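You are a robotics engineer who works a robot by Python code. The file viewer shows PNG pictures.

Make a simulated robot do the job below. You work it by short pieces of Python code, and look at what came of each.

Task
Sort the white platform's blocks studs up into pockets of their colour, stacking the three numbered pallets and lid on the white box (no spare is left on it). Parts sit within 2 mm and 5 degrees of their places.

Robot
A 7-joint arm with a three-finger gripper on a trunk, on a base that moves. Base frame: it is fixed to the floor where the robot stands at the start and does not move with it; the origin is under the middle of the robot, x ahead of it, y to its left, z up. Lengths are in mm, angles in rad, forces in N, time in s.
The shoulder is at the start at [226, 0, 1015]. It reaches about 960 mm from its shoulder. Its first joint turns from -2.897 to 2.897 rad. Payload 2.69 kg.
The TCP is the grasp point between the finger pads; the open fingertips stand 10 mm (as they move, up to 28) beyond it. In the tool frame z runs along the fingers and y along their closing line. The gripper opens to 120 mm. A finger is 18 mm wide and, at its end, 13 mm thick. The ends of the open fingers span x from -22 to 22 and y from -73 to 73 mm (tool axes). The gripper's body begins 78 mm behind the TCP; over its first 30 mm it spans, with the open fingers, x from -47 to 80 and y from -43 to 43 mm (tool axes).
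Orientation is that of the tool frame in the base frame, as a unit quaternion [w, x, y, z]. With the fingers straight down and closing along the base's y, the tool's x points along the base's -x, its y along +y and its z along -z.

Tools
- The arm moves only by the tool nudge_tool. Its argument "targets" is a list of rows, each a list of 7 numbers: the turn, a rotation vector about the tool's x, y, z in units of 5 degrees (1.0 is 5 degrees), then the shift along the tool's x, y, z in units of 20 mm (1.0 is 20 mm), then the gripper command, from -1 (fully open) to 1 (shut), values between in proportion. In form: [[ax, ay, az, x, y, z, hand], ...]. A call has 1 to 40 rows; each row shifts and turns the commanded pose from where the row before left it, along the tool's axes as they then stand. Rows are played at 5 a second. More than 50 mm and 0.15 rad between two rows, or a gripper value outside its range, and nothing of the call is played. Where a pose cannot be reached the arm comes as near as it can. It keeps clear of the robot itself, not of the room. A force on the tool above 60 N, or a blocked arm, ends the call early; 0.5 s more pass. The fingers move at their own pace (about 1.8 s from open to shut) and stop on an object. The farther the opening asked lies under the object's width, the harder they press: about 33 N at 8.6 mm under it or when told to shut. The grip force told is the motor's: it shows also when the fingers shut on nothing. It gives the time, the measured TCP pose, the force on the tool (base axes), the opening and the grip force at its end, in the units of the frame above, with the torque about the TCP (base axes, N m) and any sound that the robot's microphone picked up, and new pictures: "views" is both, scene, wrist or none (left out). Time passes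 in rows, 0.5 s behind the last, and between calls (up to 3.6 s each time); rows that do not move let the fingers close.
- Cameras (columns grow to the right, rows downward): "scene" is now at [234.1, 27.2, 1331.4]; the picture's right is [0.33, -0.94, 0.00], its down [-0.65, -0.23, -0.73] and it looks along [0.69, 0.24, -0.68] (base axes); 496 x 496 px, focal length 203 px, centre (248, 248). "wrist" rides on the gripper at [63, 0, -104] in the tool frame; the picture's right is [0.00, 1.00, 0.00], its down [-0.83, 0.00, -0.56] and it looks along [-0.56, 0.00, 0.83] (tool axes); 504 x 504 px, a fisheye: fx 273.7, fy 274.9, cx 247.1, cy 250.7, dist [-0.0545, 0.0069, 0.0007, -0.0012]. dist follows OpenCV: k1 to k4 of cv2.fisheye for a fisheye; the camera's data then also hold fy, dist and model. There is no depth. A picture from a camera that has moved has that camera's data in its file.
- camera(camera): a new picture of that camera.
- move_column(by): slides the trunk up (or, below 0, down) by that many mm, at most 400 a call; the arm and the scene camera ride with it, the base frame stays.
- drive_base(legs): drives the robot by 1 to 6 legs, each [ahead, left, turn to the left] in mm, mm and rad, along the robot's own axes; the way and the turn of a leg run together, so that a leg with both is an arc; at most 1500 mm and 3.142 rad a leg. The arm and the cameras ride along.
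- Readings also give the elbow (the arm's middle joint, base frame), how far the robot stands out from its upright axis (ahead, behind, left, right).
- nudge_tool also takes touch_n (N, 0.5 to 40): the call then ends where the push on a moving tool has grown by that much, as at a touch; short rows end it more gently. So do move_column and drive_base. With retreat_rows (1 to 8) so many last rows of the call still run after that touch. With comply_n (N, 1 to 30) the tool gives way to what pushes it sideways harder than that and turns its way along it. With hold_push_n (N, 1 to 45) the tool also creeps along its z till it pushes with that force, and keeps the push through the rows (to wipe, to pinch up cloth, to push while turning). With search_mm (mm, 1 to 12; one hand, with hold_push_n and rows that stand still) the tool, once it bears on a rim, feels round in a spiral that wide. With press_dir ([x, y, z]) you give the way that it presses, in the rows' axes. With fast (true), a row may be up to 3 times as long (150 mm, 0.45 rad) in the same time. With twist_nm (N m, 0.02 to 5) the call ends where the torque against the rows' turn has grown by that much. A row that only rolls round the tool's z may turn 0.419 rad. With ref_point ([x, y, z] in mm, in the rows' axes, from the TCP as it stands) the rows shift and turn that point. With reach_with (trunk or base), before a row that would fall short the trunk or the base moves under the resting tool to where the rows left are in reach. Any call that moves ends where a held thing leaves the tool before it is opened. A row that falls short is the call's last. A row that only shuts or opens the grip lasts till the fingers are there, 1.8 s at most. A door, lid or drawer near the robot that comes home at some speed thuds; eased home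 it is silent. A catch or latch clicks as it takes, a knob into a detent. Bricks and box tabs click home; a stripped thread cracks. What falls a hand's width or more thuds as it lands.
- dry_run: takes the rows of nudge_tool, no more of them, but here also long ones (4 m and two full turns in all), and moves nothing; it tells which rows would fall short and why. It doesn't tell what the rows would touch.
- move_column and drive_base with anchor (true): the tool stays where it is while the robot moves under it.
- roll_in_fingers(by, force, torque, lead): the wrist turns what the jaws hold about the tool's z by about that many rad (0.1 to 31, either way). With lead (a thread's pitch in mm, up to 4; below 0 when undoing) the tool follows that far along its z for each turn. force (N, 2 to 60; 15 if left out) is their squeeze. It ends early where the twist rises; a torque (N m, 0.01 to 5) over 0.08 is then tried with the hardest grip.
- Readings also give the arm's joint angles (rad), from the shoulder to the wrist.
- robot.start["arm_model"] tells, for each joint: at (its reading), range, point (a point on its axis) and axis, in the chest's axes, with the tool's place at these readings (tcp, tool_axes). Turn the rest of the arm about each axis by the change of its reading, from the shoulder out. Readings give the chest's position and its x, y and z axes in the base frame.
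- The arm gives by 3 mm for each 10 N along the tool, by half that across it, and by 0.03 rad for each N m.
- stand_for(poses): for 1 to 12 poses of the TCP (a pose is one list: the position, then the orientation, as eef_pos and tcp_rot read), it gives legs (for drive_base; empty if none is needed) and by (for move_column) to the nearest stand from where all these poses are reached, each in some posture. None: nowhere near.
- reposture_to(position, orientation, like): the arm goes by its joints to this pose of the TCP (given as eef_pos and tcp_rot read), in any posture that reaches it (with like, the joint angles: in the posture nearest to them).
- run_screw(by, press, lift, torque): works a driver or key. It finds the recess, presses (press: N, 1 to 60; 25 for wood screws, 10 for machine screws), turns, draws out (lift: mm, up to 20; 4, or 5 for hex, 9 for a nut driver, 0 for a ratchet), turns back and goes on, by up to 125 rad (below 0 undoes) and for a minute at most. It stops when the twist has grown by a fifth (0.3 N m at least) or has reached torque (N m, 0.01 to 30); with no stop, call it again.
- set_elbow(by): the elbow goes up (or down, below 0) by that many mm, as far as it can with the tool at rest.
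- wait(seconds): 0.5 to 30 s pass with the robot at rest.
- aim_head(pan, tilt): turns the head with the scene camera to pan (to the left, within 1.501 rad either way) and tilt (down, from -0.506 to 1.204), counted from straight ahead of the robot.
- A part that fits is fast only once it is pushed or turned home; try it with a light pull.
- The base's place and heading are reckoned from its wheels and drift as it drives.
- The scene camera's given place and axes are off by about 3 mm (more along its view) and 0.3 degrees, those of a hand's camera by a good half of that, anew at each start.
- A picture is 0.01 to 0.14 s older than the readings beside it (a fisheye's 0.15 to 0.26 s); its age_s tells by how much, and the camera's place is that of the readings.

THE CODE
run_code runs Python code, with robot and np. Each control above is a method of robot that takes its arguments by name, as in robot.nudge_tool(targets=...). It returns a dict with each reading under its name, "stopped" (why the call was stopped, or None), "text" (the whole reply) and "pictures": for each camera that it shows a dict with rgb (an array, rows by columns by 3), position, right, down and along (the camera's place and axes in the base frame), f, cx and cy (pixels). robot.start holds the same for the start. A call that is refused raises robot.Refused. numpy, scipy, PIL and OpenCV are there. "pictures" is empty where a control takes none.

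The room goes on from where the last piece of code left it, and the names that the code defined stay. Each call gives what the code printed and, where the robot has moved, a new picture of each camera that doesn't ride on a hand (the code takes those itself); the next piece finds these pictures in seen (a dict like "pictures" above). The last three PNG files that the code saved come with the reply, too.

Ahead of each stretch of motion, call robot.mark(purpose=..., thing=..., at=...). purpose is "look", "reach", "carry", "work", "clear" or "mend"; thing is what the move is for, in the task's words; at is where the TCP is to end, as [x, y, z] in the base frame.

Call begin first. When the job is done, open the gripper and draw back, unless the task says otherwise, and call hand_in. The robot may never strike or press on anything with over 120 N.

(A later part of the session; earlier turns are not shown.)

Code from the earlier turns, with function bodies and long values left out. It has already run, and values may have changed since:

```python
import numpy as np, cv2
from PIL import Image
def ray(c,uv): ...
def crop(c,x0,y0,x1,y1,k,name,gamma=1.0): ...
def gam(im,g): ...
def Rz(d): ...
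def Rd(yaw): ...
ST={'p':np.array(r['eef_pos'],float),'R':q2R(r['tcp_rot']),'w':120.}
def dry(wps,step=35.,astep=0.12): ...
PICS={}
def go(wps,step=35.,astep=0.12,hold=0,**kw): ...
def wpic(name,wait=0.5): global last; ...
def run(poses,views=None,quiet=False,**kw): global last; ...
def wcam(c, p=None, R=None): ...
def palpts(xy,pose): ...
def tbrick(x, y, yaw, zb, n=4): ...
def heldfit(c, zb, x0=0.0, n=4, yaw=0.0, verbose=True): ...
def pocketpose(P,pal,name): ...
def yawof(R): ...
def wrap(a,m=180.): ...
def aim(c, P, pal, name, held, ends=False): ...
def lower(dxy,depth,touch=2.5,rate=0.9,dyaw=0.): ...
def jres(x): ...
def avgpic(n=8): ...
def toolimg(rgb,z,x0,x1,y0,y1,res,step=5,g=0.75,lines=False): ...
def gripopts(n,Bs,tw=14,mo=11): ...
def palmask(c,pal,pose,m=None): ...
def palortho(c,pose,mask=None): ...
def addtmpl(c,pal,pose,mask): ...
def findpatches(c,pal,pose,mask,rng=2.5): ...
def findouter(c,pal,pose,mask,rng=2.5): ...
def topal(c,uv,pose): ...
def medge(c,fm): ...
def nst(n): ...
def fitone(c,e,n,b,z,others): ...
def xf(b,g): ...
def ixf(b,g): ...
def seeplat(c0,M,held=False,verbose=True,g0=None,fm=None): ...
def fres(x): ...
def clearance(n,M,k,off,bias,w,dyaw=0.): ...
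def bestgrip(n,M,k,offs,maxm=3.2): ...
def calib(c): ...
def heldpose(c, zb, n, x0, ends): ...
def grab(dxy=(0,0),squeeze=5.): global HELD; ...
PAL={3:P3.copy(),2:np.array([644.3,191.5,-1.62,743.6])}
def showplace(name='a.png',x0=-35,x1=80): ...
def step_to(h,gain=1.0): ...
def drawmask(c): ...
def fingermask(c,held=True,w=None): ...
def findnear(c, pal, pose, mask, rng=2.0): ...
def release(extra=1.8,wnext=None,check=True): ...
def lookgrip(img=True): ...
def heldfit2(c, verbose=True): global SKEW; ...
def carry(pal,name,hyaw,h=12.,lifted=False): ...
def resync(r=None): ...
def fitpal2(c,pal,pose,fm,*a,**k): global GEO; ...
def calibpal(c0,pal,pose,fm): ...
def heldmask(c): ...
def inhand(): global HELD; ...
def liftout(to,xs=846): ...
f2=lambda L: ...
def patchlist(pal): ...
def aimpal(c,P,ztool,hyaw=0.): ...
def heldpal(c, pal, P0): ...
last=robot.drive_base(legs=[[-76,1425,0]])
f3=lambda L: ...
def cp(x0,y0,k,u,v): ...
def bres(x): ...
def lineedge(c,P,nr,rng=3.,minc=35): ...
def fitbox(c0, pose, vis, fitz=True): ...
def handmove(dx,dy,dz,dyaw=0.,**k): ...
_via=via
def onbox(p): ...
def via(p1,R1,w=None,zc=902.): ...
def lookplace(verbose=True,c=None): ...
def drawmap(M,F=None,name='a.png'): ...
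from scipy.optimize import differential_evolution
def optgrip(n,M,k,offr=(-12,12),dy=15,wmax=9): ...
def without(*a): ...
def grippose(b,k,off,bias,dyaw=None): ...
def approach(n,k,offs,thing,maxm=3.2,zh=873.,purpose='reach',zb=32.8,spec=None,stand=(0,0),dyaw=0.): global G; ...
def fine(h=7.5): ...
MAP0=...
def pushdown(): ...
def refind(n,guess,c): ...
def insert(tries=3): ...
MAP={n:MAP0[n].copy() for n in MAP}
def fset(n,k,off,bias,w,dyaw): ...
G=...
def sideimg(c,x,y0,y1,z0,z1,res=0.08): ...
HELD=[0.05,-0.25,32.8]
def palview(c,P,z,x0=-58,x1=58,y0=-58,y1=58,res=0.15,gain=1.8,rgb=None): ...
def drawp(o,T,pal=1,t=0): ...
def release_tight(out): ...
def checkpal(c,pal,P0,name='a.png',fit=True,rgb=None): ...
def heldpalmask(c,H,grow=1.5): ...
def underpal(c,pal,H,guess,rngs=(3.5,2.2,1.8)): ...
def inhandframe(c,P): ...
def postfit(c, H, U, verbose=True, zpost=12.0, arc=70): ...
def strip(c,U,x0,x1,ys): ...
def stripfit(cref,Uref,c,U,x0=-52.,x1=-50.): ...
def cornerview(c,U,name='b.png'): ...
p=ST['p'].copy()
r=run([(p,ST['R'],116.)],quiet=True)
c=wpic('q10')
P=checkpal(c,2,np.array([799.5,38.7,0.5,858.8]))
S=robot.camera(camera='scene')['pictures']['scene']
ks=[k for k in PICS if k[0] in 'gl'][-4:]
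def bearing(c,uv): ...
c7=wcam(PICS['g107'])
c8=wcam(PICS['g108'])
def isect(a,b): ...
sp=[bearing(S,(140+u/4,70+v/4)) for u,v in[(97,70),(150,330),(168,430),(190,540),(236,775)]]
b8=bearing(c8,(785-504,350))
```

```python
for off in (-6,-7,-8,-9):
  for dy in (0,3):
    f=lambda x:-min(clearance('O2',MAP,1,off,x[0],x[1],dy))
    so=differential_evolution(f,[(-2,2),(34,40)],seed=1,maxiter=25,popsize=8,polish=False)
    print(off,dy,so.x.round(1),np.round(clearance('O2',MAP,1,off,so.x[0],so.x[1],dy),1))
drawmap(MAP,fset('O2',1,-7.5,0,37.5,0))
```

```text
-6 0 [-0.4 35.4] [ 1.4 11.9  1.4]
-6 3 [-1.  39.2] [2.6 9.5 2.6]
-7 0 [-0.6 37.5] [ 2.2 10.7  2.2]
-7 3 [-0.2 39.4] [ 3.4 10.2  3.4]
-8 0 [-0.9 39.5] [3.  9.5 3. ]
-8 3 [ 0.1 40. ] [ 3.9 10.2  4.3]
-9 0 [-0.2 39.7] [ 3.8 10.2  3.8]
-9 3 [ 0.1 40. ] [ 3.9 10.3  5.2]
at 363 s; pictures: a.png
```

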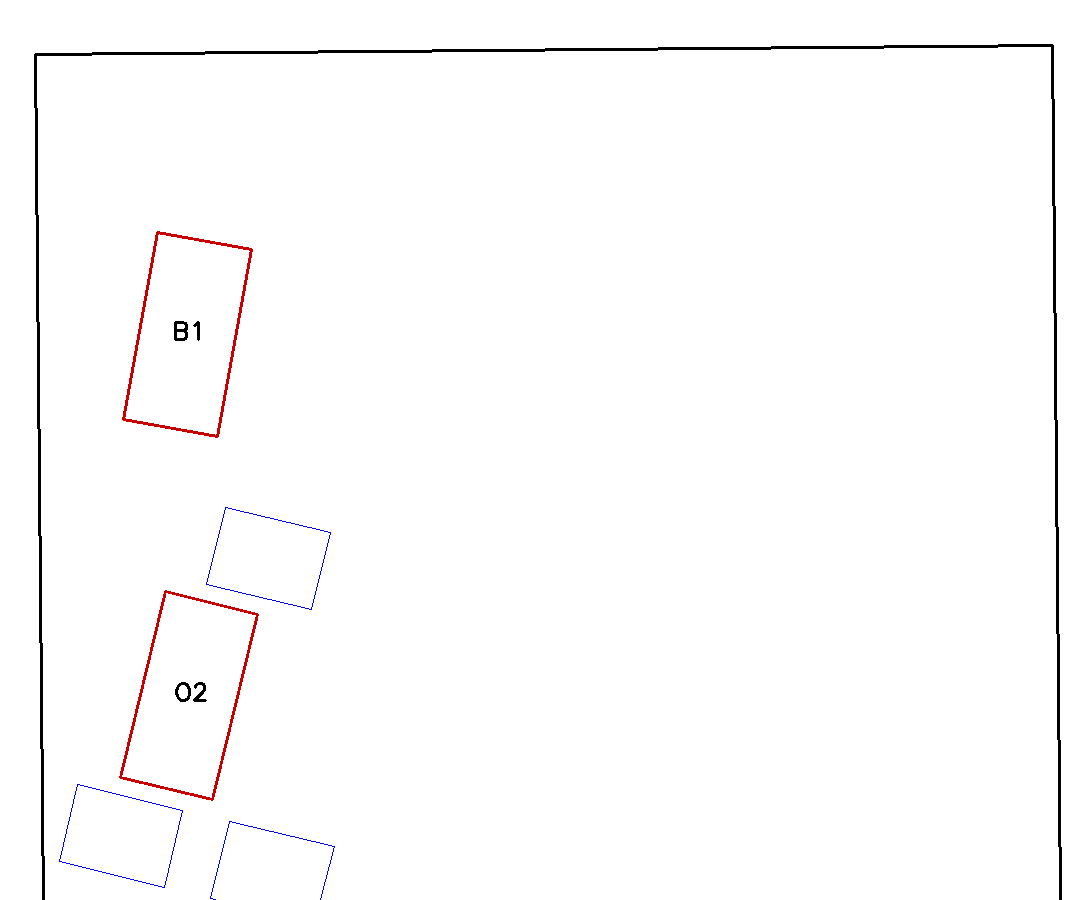

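```python
ZB=922.
def via(p1,R1,w=None,zc=902.):
    p0=ST['p']; p1=np.array(p1,float)
    if not(onbox(p0) or onbox(p1)): return _via(p1,R1,w,zc)
    y0=wrap(yawof(ST['R'])-115,360)+115; y1=wrap(yawof(R1)-115,360)+115; pts=[]
    if onbox(p0) and p1[0]>800:
        u=np.clip((185-p0[1])/(p1[1]-p0[1]),0.3,1); b=p0+(p1-p0)*u
        pts=[np.r_[p0[:2]*0.92+p1[:2]*0.08,ZB],np.r_[p0[:2]*0.4+b[:2]*0.6,ZB-3],np.r_[b[:2],903]]
        if np.linalg.norm(b[:2]-p1[:2])>25: pts.append(np.r_[p1[:2]*0.85+b[:2]*0.15,890])
    elif onbox(p1) and p0[0]>800:
        u=np.clip((185-p0[1])/(p1[1]-p0[1]),0,0.7); a=p0+(p1-p0)*u
        if np.linalg.norm(a[:2]-p0[:2])>25: pts.append(np.r_[p0[:2]*0.8+a[:2]*0.2,894])
        pts+=[np.r_[a[:2],904],np.r_[a[:2]*0.6+p1[:2]*0.4,ZB],np.r_[p1[:2],ZB]]
    else: raise ValueError
    pts.append(p1); d=np.cumsum(np.linalg.norm(np.diff(np.array([p0]+pts),axis=0),axis=1)); u1=d[-2]
    return [(q,Rd(y0+(y1-y0)*np.clip(x/u1,0,1)),w) for q,x in zip(pts,d)]
print(clearance('O2',MAP,1,-8,-0.5,38.5))
approach('O2',1,None,'orange block',spec=(-8.,-0.5,38.5,None),zh=875.,stand=(0,-2),zb=32.5); print(last['elbow'])
```

```text
(np.float64(2.849999999999915), np.float64(10.367031483619856), np.float64(3.020240479441912))
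{'n': 'O2', 'k': 1, 'off': -8.0, 'bias': -0.5, 'w': 38.5, 'thing': 'orange block', 'zb': 32.5, 'dyaw': 0.0} None
plat [  1.54   0.08  -0.28 827.39] floor in tool 48.01 rms 0.32 moved {}
to grip [ -0.17  -0.2  -15.51] 0.2 pts 321 unexplained 0 q7 1.239
[597.1, 450.2, 1088.9]
at 366 s; pictures: scene, a.png
```

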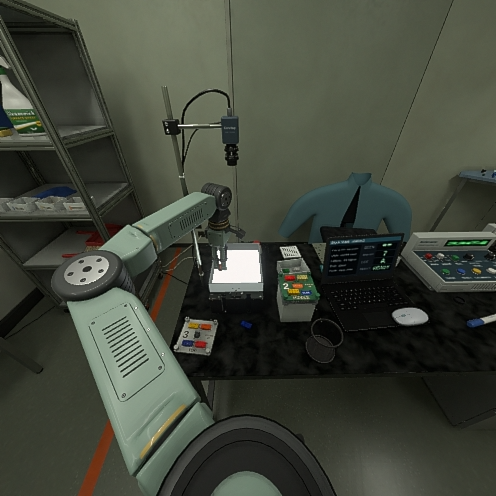

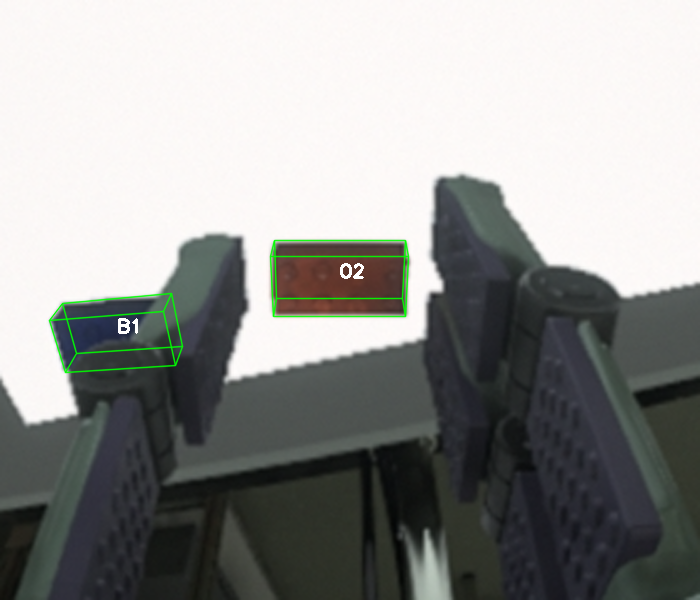

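```python
if grab():
    p0=ST['p'].copy(); u=Rz(yawof(ST['R']))@[1,0,0]
    robot.mark(purpose='carry',thing='orange block',at=[float(v) for v in p0-15*u])
    go([(p0-4*u+[0,0,2],None,None),(p0-11*u+[0,0,2],None,None),(p0-15*u+[0,0,0.4],None,None)],step=8,quiet=True)
    p1=ST['p'].copy()
    robot.mark(purpose='reach',thing='orange block',at=[float(v) for v in p1+10.5*u])
    run([(p1,ST['R'],38.)],quiet=True)
    go([(p1+10.5*u-[0,0,0.4],None,None)],step=6,quiet=True)
    MAP['O2']=MAP['O2']+np.r_[-15*u[:2],0]; G.update(off=2.5,bias=0.)
    lookgrip()
```

```text
t 368.4 pos [919.6, 286.6, 860.0] err [-1.11  2.03  0.51] rot err [0.09 0.07 0.25] F [-0.5, -0.4, 0.1] w 32.1 g 16.1 stop None
   q [-0.892, 1.735, 1.562, 1.461, 1.412, 1.6, 1.225] elbow [603.0, 451.9, 1078.4] []
plat [  1.39  -0.96  -0.07 826.48] floor in tool 33.02 rms 0.78 moved {'B1': [0.6, 1.5, 0.1]}
to grip [-1.3  -0.22 -0.52] -0.06 pts 351 unexplained 0 q7 1.218
at 371 s; pictures: scene, a.png
```

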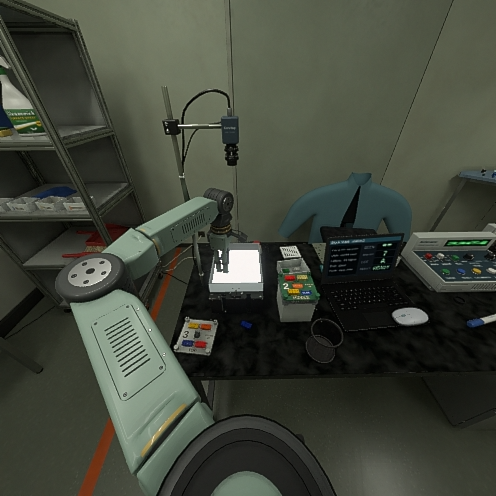

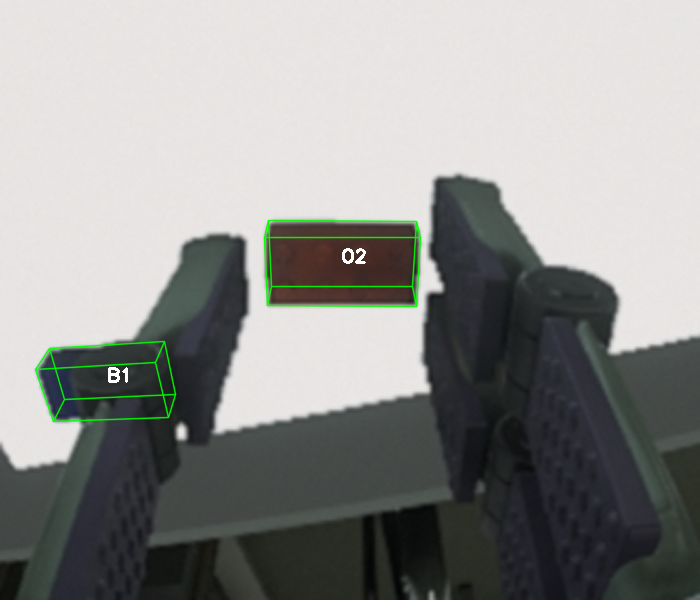

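```python
MAP['B1']=MAP0['B1'].copy(); G['off']=2.9
r=run([(ST['p'].copy(),ST['R'],26.8)]); c=inhand(); x=heldfit2(c); MAP['B1']=MAP0['B1'].copy()
```

```text
t 372.2 pos [919.0, 280.6, 859.6] err [-0.63  0.4   0.11] rot err [-0.07  0.09  0.34] F [-0.3, -0.6, 0.2] w 31.9 g 16.1 stop None
   q [-0.887, 1.735, 1.56, 1.464, 1.408, 1.6, 1.218] elbow [602.5, 452.9, 1081.6] []
plat [  1.19   0.68  -0.29 826.55] floor in tool 33.05 rms 0.33 moved {}
held [ 2.85 -0.25 33.05] near,far 2.75 2.95 skew 0.2 w 31.9
held fit x, skew [ 2.94 -0.24] 232 rms 0.13
at 373 s; pictures: scene, b.png
```

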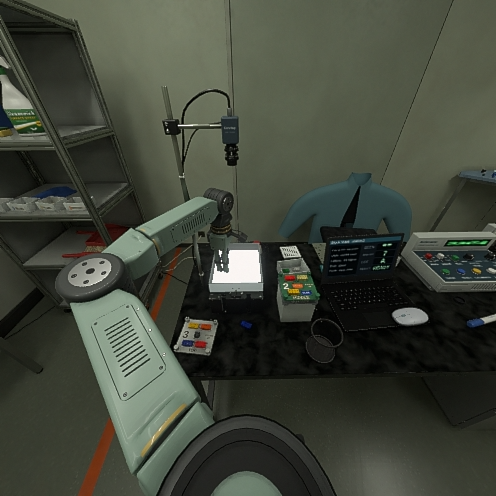

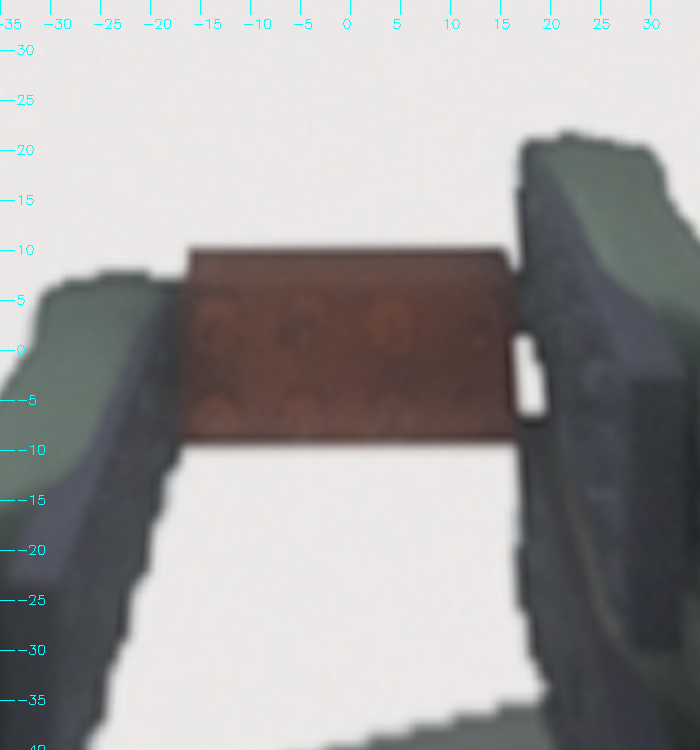

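```python
HELD[0]=2.9; G['skew']=0.; G['shift']=(0.25,0)
carry(2,'C',180,h=14); showplace()
```

```text
t 376.6 pos [795.0, 37.8, 906.9] err [-1.42  0.8   1.18] rot err [ 0.    0.   -0.05] F [-0.9, 0.1, 0.0] w 31.9 g 16.1 stop None
   q [-0.618, 1.873, 1.47, 1.838, 1.255, 1.585, -1.258] elbow [645.8, 366.6, 1127.7] []
pal 2 [799.4   39.17   0.72 859.94] sd [0.07 0.04 0.07 0.12] lab (17, 0.14) txt (4, 0.03) out (27, 0.15) near 0 0
to pocket [  1.78   1.09 -13.62] 0.03 Fz [0.41, 0.17, -0.11]
at 377 s; pictures: scene, a.png
```

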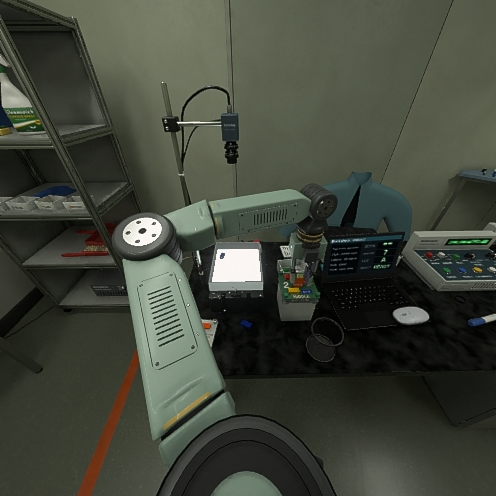

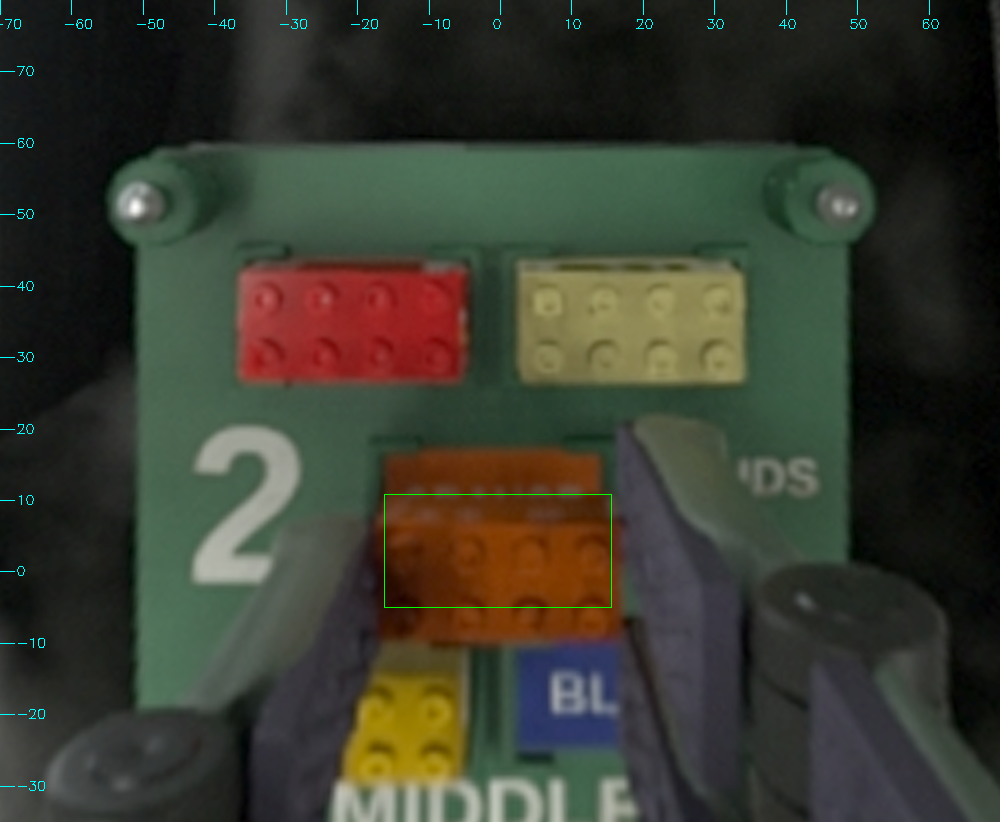

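```python
step_to(4.3); d=G['d']
if np.abs(d[:2]).max()<1.3:
    p=ST['p'].copy(); R=Rz(G['dy'])@ST['R']; depth=-d[2]+1.8; m=int(np.ceil(depth/1.1)); k=0.65
    poses=[(p+[k*d[0],k*d[1],max(0,4.0+d[2])],R,ST['w'])]+[(p+[k*d[0],k*d[1],-depth*(j+1)/m],R,ST['w']) for j in range(m)]
    run(poses,touch_n=3.5,quiet=True); lookplace()
showplace()
```

```text
pal 2 [799.93  38.9    0.69 859.58] sd [0.12 0.05 0.08 0.14] lab (5, 0.24) txt (2, 0.03) out (24, 0.08) near 0 0
to pocket [-0.69 -1.01 -3.77] -0.0 Fz [-0.36, -0.15, -0.07]
STOPPED stopped in row 5: the force on the tool changed by as much as was asked; the commanded pose now lies on the row's line, as far along as the tool got
pal 2 [798.78  38.78   0.71 859.04] sd [0.12 0.05 0.08 0.14] lab (7, 0.24) txt (2, 0.05) out (24, 0.08) near 0 0
to pocket [-0.33  0.8  -2.91] 0.02 Fz [0.07, 0.33, 0.01]
at 381 s; pictures: scene, a.png
```

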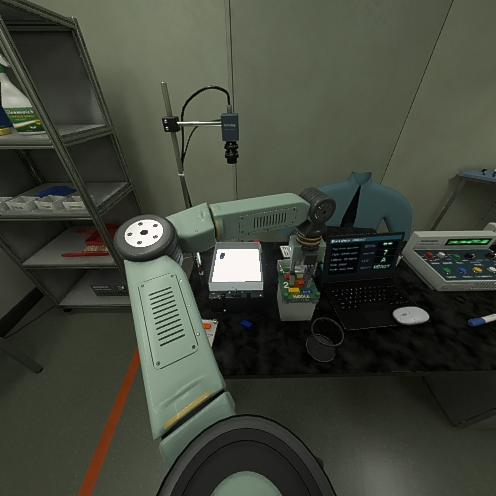

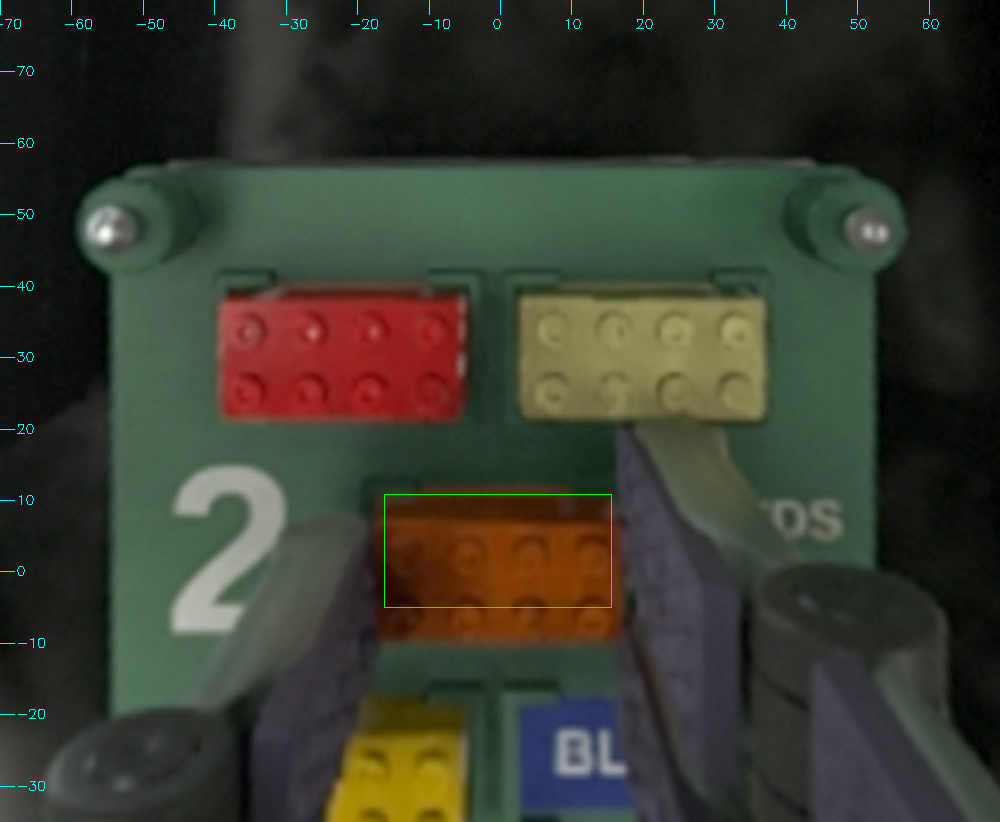

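```python
def creep_in(dxy,up=0.7,depth=5.,n=3,touch=3.5,dyaw=0.):
    p=ST['p'].copy(); R=Rz(dyaw)@ST['R']; dxy=np.array(dxy,float); m=int(np.ceil((depth+up)/1.0))
    poses=[(p+np.r_[dxy*(i+1)/n,up],R,ST['w']) for i in range(n)]+[(p+np.r_[dxy,up-(depth+up)*(j+1)/m],R,ST['w']) for j in range(m)]
    return run(poses,touch_n=touch,quiet=True)
creep_in((-0.4,0.45),depth=4.7); lookplace(); showplace()
```

```text
STOPPED stopped in row 9: the force on the tool changed by as much as was asked; the commanded pose now lies on the row's line, as far along as the tool got
pal 2 [799.64  37.58   0.67 859.9 ] sd [0.12 0.05 0.08 0.14] lab (5, 0.15) txt (2, 0.01) out (24, 0.07) near 0 0
to pocket [0.32 0.07 0.05] -0.02 Fz [-0.09, -0.26, 0.3]
at 384 s; pictures: scene, a.png
```

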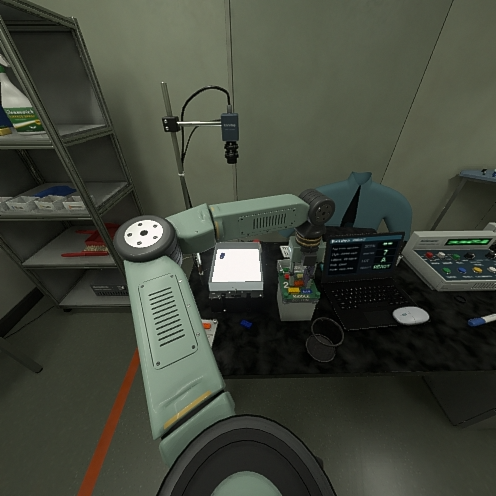

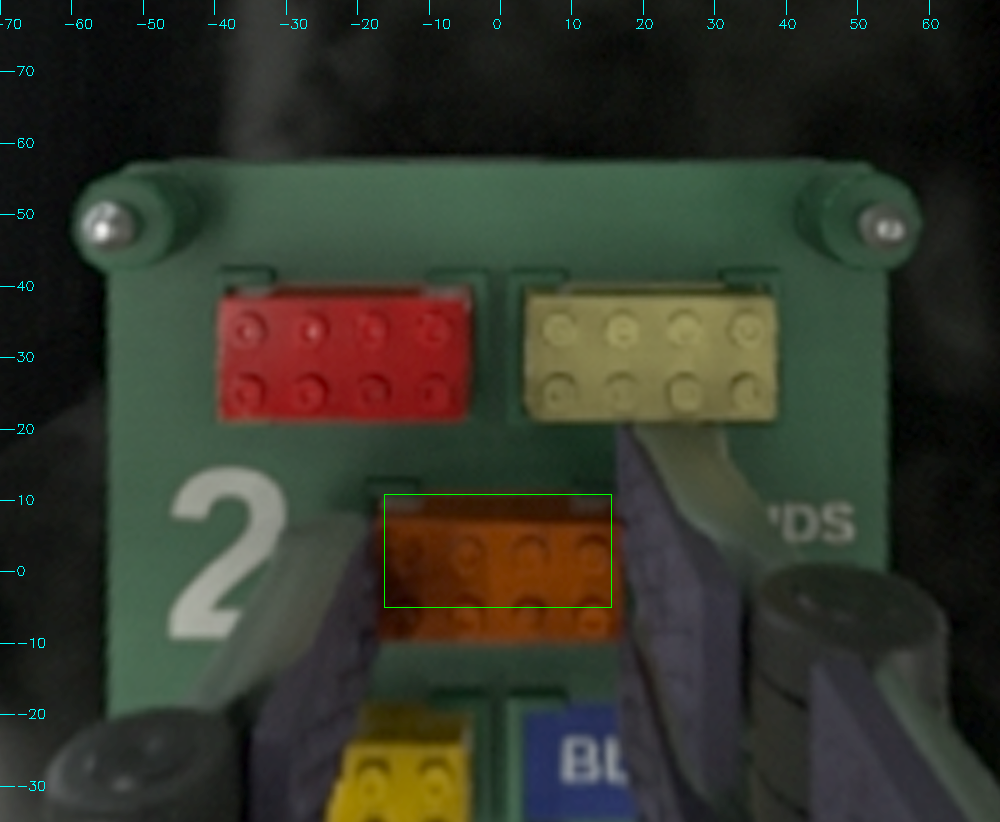

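```python
release_tight([0.45,0,0])
go([(ST['p']+[0,0,9],None,None),(ST['p']+[0,0,31],None,None)],step=[6,15],quiet=True)
c=wpic('r%d'%len(PICS),0); crop(c,120,60,400,300,3,'c.png',0.75)
for off,bias,dy in[(-7,20.6,0),(-7,20.2,0),(-8,20.2,0),(0,20.9,0)]: print(off,bias,dy,np.round(clearance('B1',MAP,2,off,bias,60,dy),1))
drawmap(MAP,fset('B1',2,-7,20.3,60,0))
```

```text
open 34.9 0.1 [0.0, -0.6, -0.3] [-0.3, -0.07, 0.0]
-7 20.6 0 [ 1.5 50.   1.5]
-7 20.2 0 [ 1.9 50.   1.1]
-8 20.2 0 [ 1.9 50.   1.3]
0 20.9 0 [ 1.2 50.   0.5]
at 386 s; pictures: scene, c.png, a.png
```

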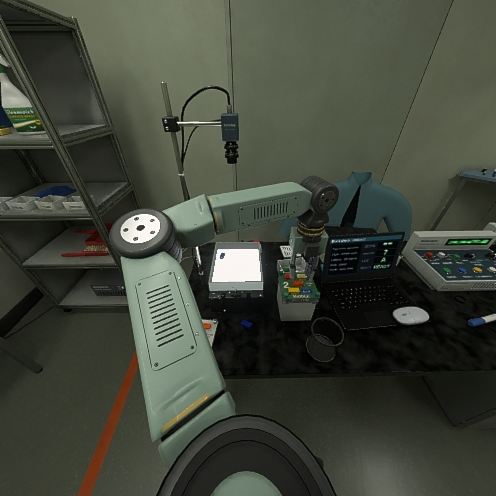

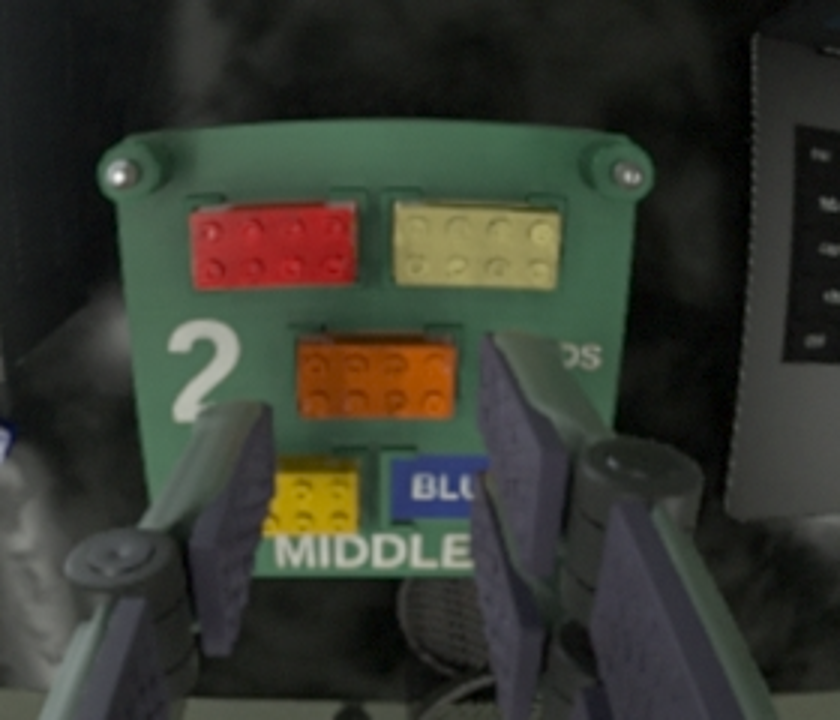

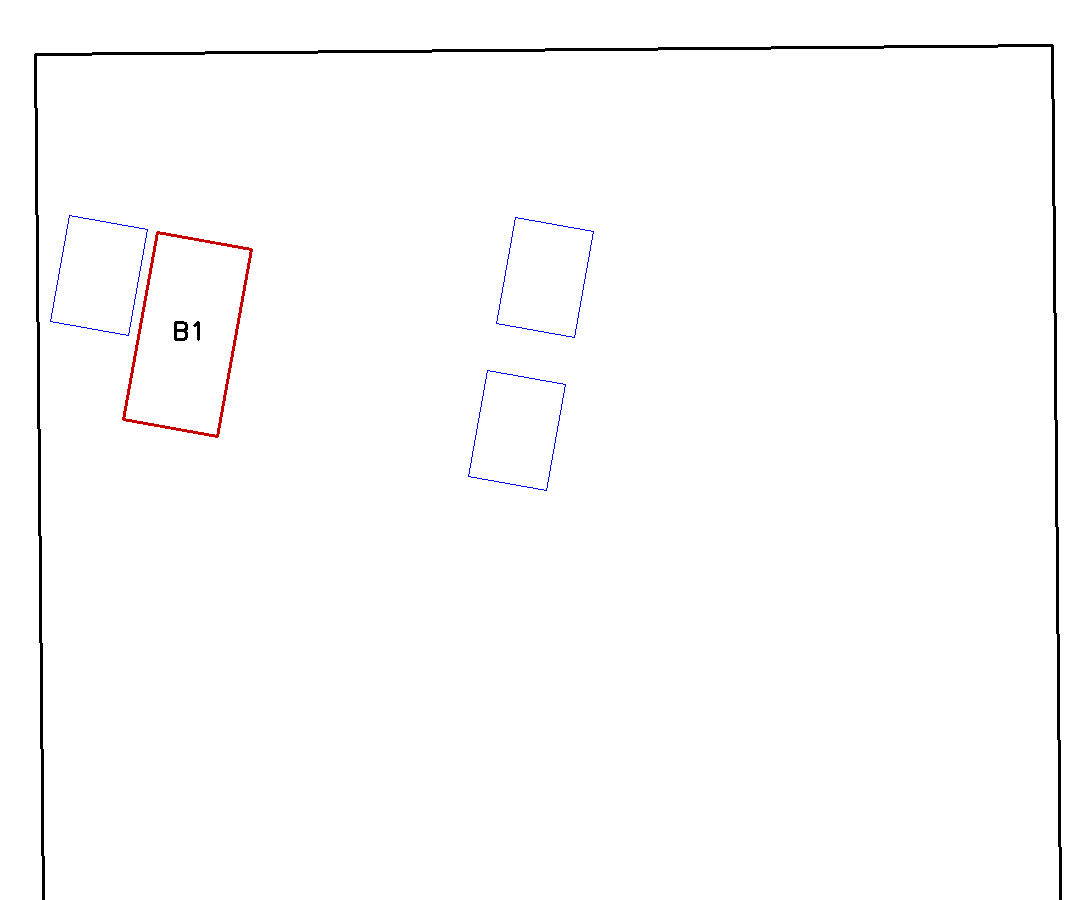

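```python
print(clearance('B1',MAP,2,-13,20.1,60))
approach('B1',2,None,'blue block',spec=(-13.,20.1,60.,None),zh=873.,stand=(0,-3),zb=31.8); print(last['elbow'],last['width'])
```

```text
(np.float64(1.9999999999999933), 50, np.float64(2.1489924243264413))
{'n': 'B1', 'k': 2, 'off': -13.0, 'bias': 20.1, 'w': 60.0, 'thing': 'blue block', 'zb': 31.8, 'dyaw': 0.0} None
plat [  2.85   0.54  -0.22 828.19] floor in tool 45.51 rms 0.58 moved {}
to grip [ -0.32   1.89 -13.71] -1.55 pts 295 unexplained 0 q7 -0.25
[646.5, 389.0, 1076.3] 60.6
at 389 s; pictures: scene, a.png
```

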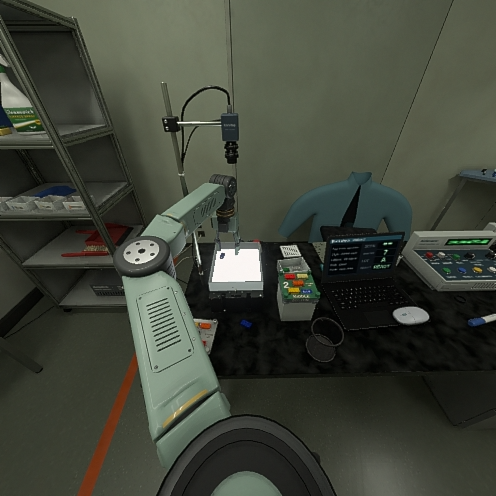

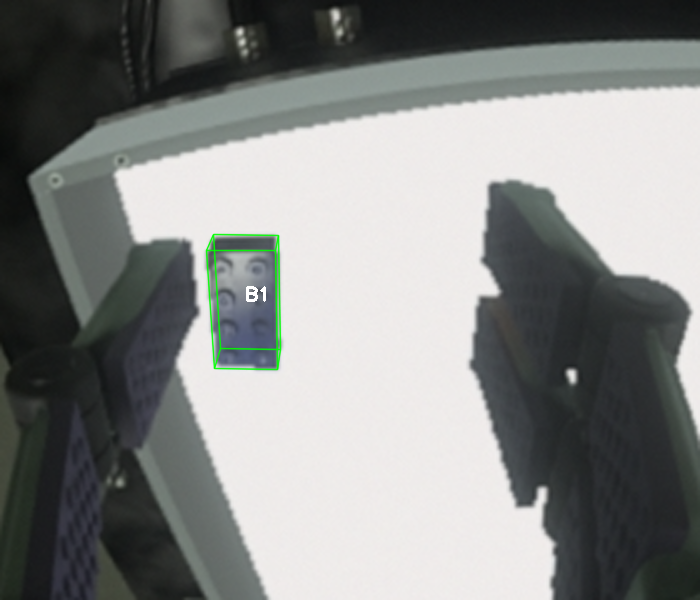

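```python
G['d'][1]-=0.6; G['dy']=-0.8
ok=pushdown(); print(ok); lookgrip()
```

```text
True
plat [  3.19   1.47  -0.28 826.86] floor in tool 31.54 rms 0.6 moved {}
to grip [0.53 1.91 0.26] 0.13 pts 264 unexplained 0 q7 -0.239
at 391 s; pictures: scene, a.png
```

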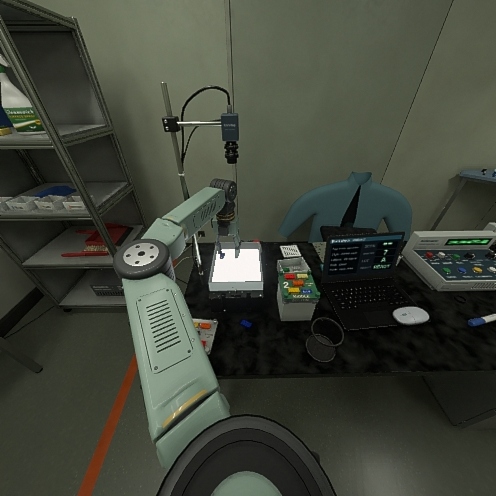

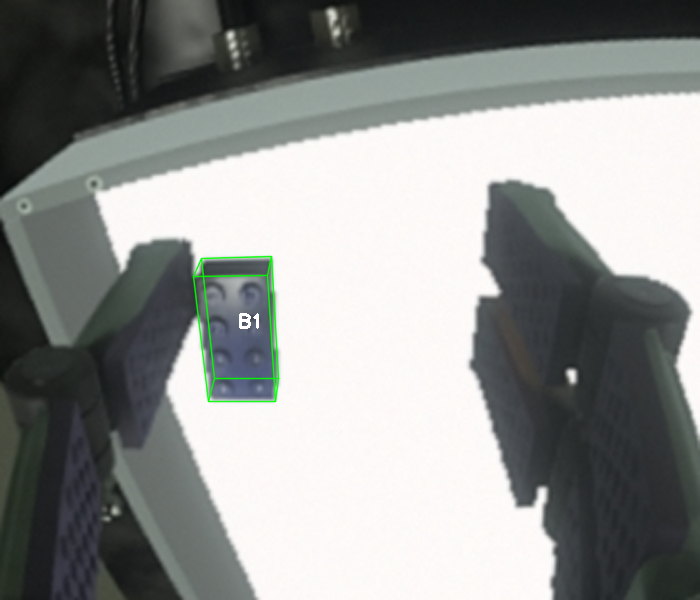

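```python
y=yawof(ST['R']); p=ST['p'].copy(); dd=Rz(y)@[13.2,-0.5,0]
r=run([(p+dd*(i+1)/4,ST['R'],ST['w']) for i in range(4)],touch_n=3.0)
if not r['stopped']:
    p=ST['p'].copy(); r=run([(p,ST['R'],40.),(p+[0,0,0.6],ST['R'],24.),(p+[0,0,1.2],ST['R'],10.8),(p+[0,0,1.2],ST['R'],10.8)])
    c=wpic('h%d'%len(PICS)); G['ends']=False
    for zb in (31.5,32.3,33.,33.8): print(zb,heldpose(c,zb,'B1',0.5,False))
    Image.fromarray(toolimg(c['rgb'],32.5,-40,35,-35,35,0.12)).save('b.png')
```

```text
t 391.7 pos [978.4, 273.7, 859.6] err [-0.25  0.32  0.31] rot err [-0.01 -0.11  0.16] F [1.1, -1.1, -0.6] w 60.1 g 0.1 stop None
   q [-0.716, 1.73, 1.583, 1.169, 1.417, 1.618, -0.267] elbow [641.4, 406.7, 1071.2] []
t 393.5 pos [978.3, 274.2, 859.6] err [-0.35  0.82 -0.89] rot err [-0.01 -0.11  0.16] F [-0.3, -0.2, 0.5] w 15.8 g 16.4 stop None
   q [-0.716, 1.73, 1.585, 1.169, 1.419, 1.618, -0.267] elbow [641.4, 406.7, 1071.2] []
31.5 (np.float64(0.09999999999998971), np.float64(0.3500000000000121), np.float64(-2.0519149687880645))
32.3 (np.float64(-0.20000000000000928), np.float64(-0.14999999999998614), np.float64(-2.1308347752799146))
33.0 (np.float64(-0.4500000000000084), np.float64(-0.5999999999999845), np.float64(-2.1702946785258375))
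33.8 (np.float64(-0.7000000000000075), np.float64(-1.049999999999983), np.float64(-2.3281342915095338))
at 394 s; pictures: scene, b.png
```

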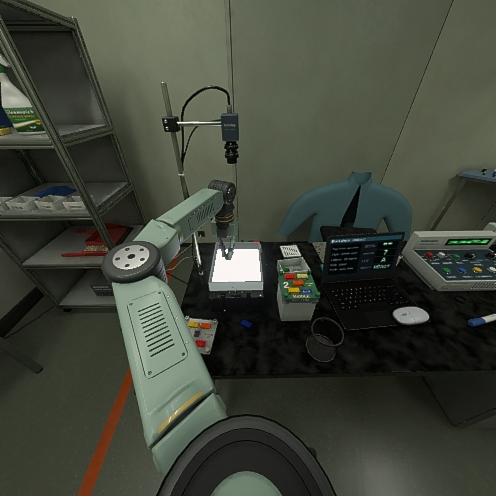

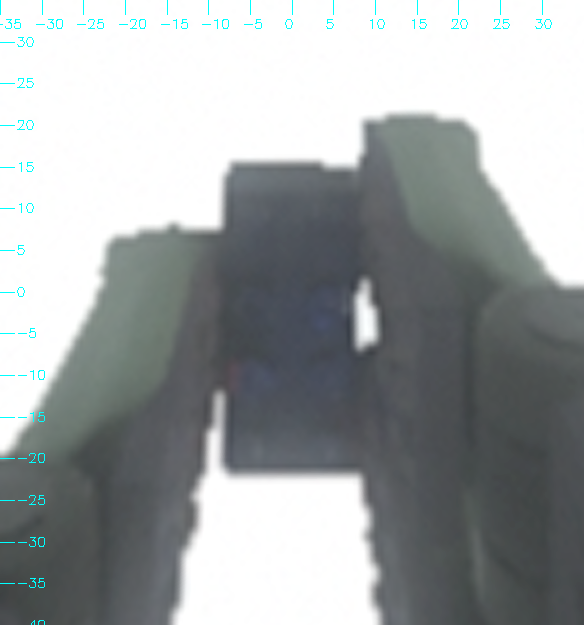

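```python
HELD=[-0.2,-0.25,32.4]; G['skew']=0.; G['shift']=(-0.35,0); PAL[2]=np.array([799.6,38.3,0.68,859.2])
P=PAL[2]; R=Rd(P[2]+270); p1=pocketpose(P,2,'NR')-R@np.array(HELD)+[0,0,13]
r=dry(via(p1,R)+[(p1-[0,0,14],R,None)],38,0.14)
if 'every row' in r['text']:
    carry(2,'NR',270,h=13); showplace(x0=-45,x1=80)
```

```text
every row is in reach
t 398.0 pos [769.3, 16.1, 902.7] err [-1.39 -0.71 -1.9 ] rot err [ 0.08 -0.08  0.37] F [0.6, -0.7, 0.4] w 15.8 g 15.8 stop None
   q [-0.593, 1.969, 1.527, 1.894, 1.18, 1.485, -2.894] elbow [640.3, 353.1, 1154.9] []
pal 2 [799.04  39.14   0.72 858.95] sd [0.03 0.04 0.05 0.09] lab (0, 0) txt (12, 0.05) out (39, 0.11) near 7 -0.06
to pocket [  0.35   2.7  -10.55] -0.33 Fz [0.14, -0.13, -0.38]
at 398 s; pictures: scene, a.png
```

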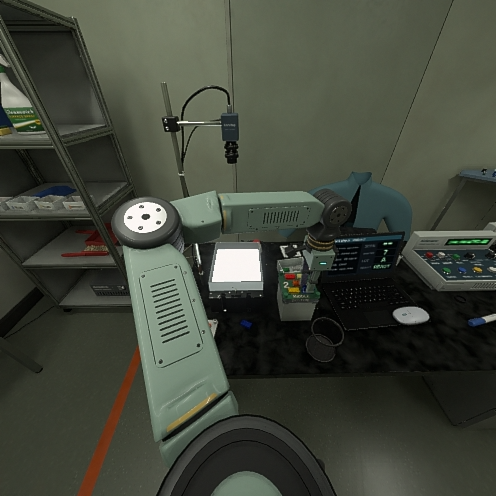

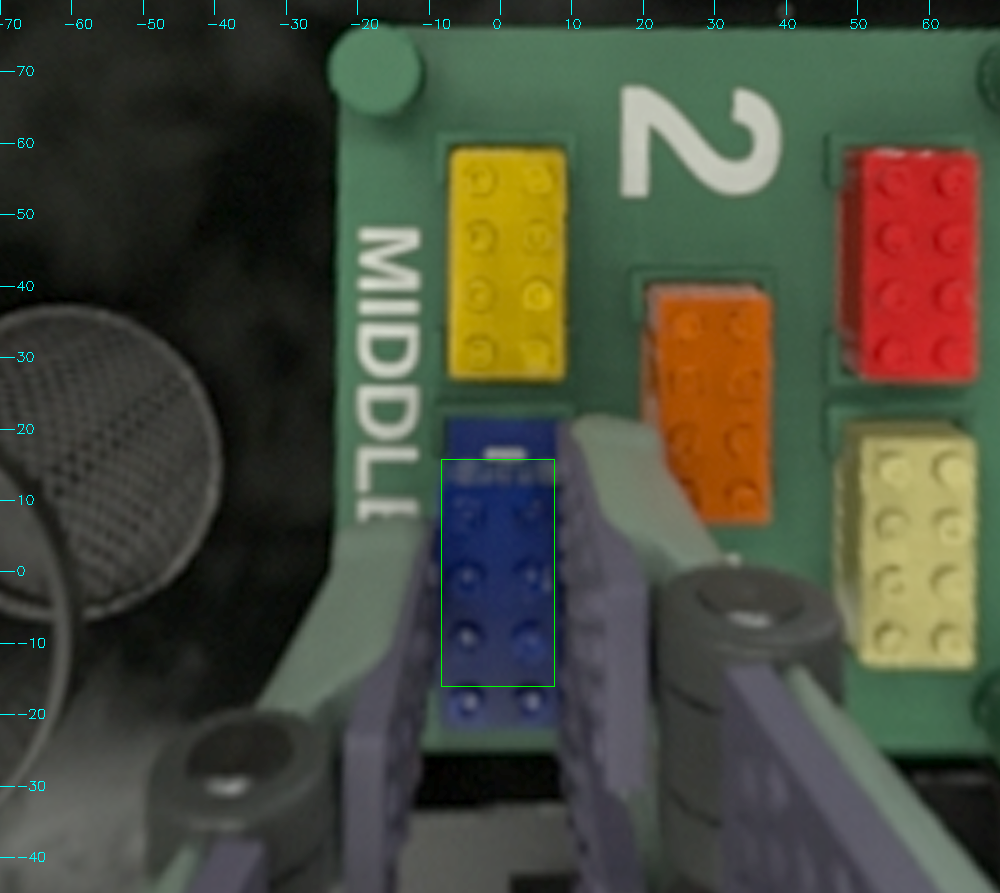

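```python
d=G['d']; p=ST['p'].copy(); R=Rz(G['dy'])@ST['R']; dd=np.array([0.25,2.1,d[2]+6.5])
run([(p+dd*u,R,ST['w']) for u in(0.4,0.75,0.92,1.0)],quiet=True); lookplace(); showplace(x0=-35,x1=65)
```

```text
pal 2 [799.04  39.01   0.69 860.03] sd [0.03 0.04 0.06 0.09] lab (0, 0) txt (10, 0.05) out (42, 0.14) near 0 0
to pocket [-0.56  0.29 -6.97] 0.21 Fz [0.18, 0.22, -0.12]
at 400 s; pictures: scene, a.png
```

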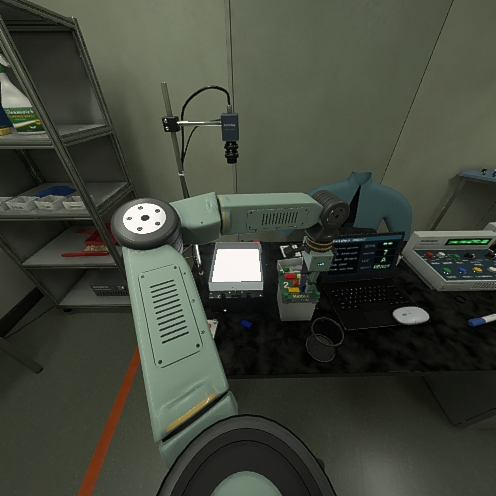

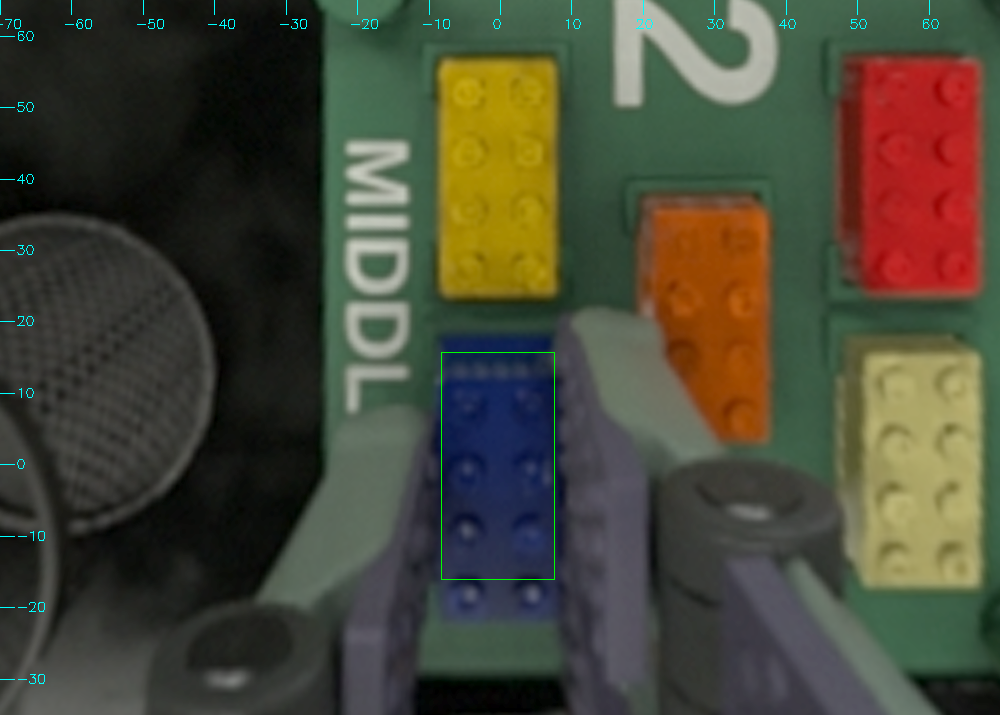

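```python
creep_in((-0.35,0.05),up=-0.5,depth=8.8,n=2,touch=3.0,dyaw=0.08); lookplace(); showplace(x0=-35,x1=65)
```

```text
STOPPED stopped in row 11: the force on the tool changed by as much as was asked; the commanded pose now lies on the row's line, as far along as the tool got
pal 2 [800.37  39.8    0.61 860.33] sd [0.03 0.04 0.06 0.09] lab (0, 0) txt (10, 0.04) out (40, 0.13) near 0 0
to pocket [0.14 0.12 0.03] 0.13 Fz [-0.04, 0.08, 0.03]
at 403 s; pictures: scene, a.png
```

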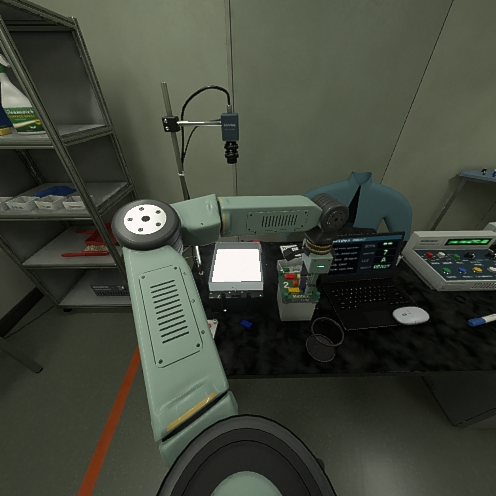

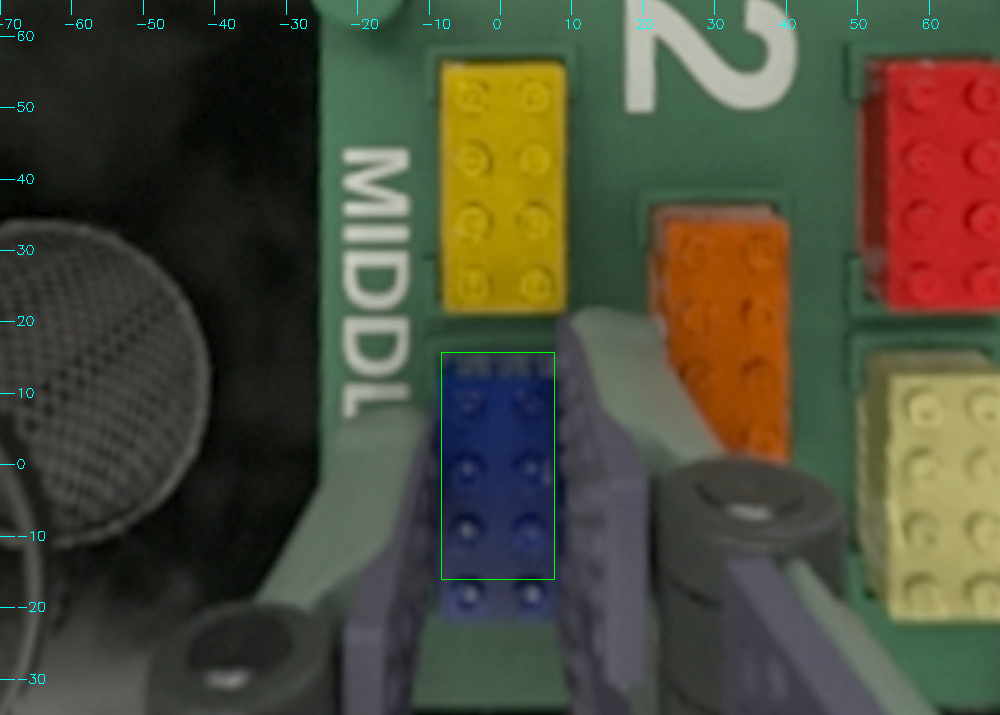

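```python
r=release_tight([-0.7,0,0])
mf=np.array(r.get('mean force') or r['contact_force'])
if np.abs(mf).max()<1.5:
    go([(ST['p']+[0,0,9],None,None),(ST['p']+[0,0,33],None,None)],step=[5,15],quiet=True)
c=wpic('r%d'%len(PICS)); P=checkpal(c,2,PAL[2],rgb=avgpic(5))
```

```text
open 19.1 0.0 [0.2, -0.1, 0.0] [-0.3, -0.38, 0.04]
pal 2 [799.65  38.41   0.62 860.32] sd [0.03 0.04 0.05 0.09] lab (0, 0) txt (14, 0.07) out (44, 0.12) near 0 0
at 406 s; pictures: scene, a.png
```

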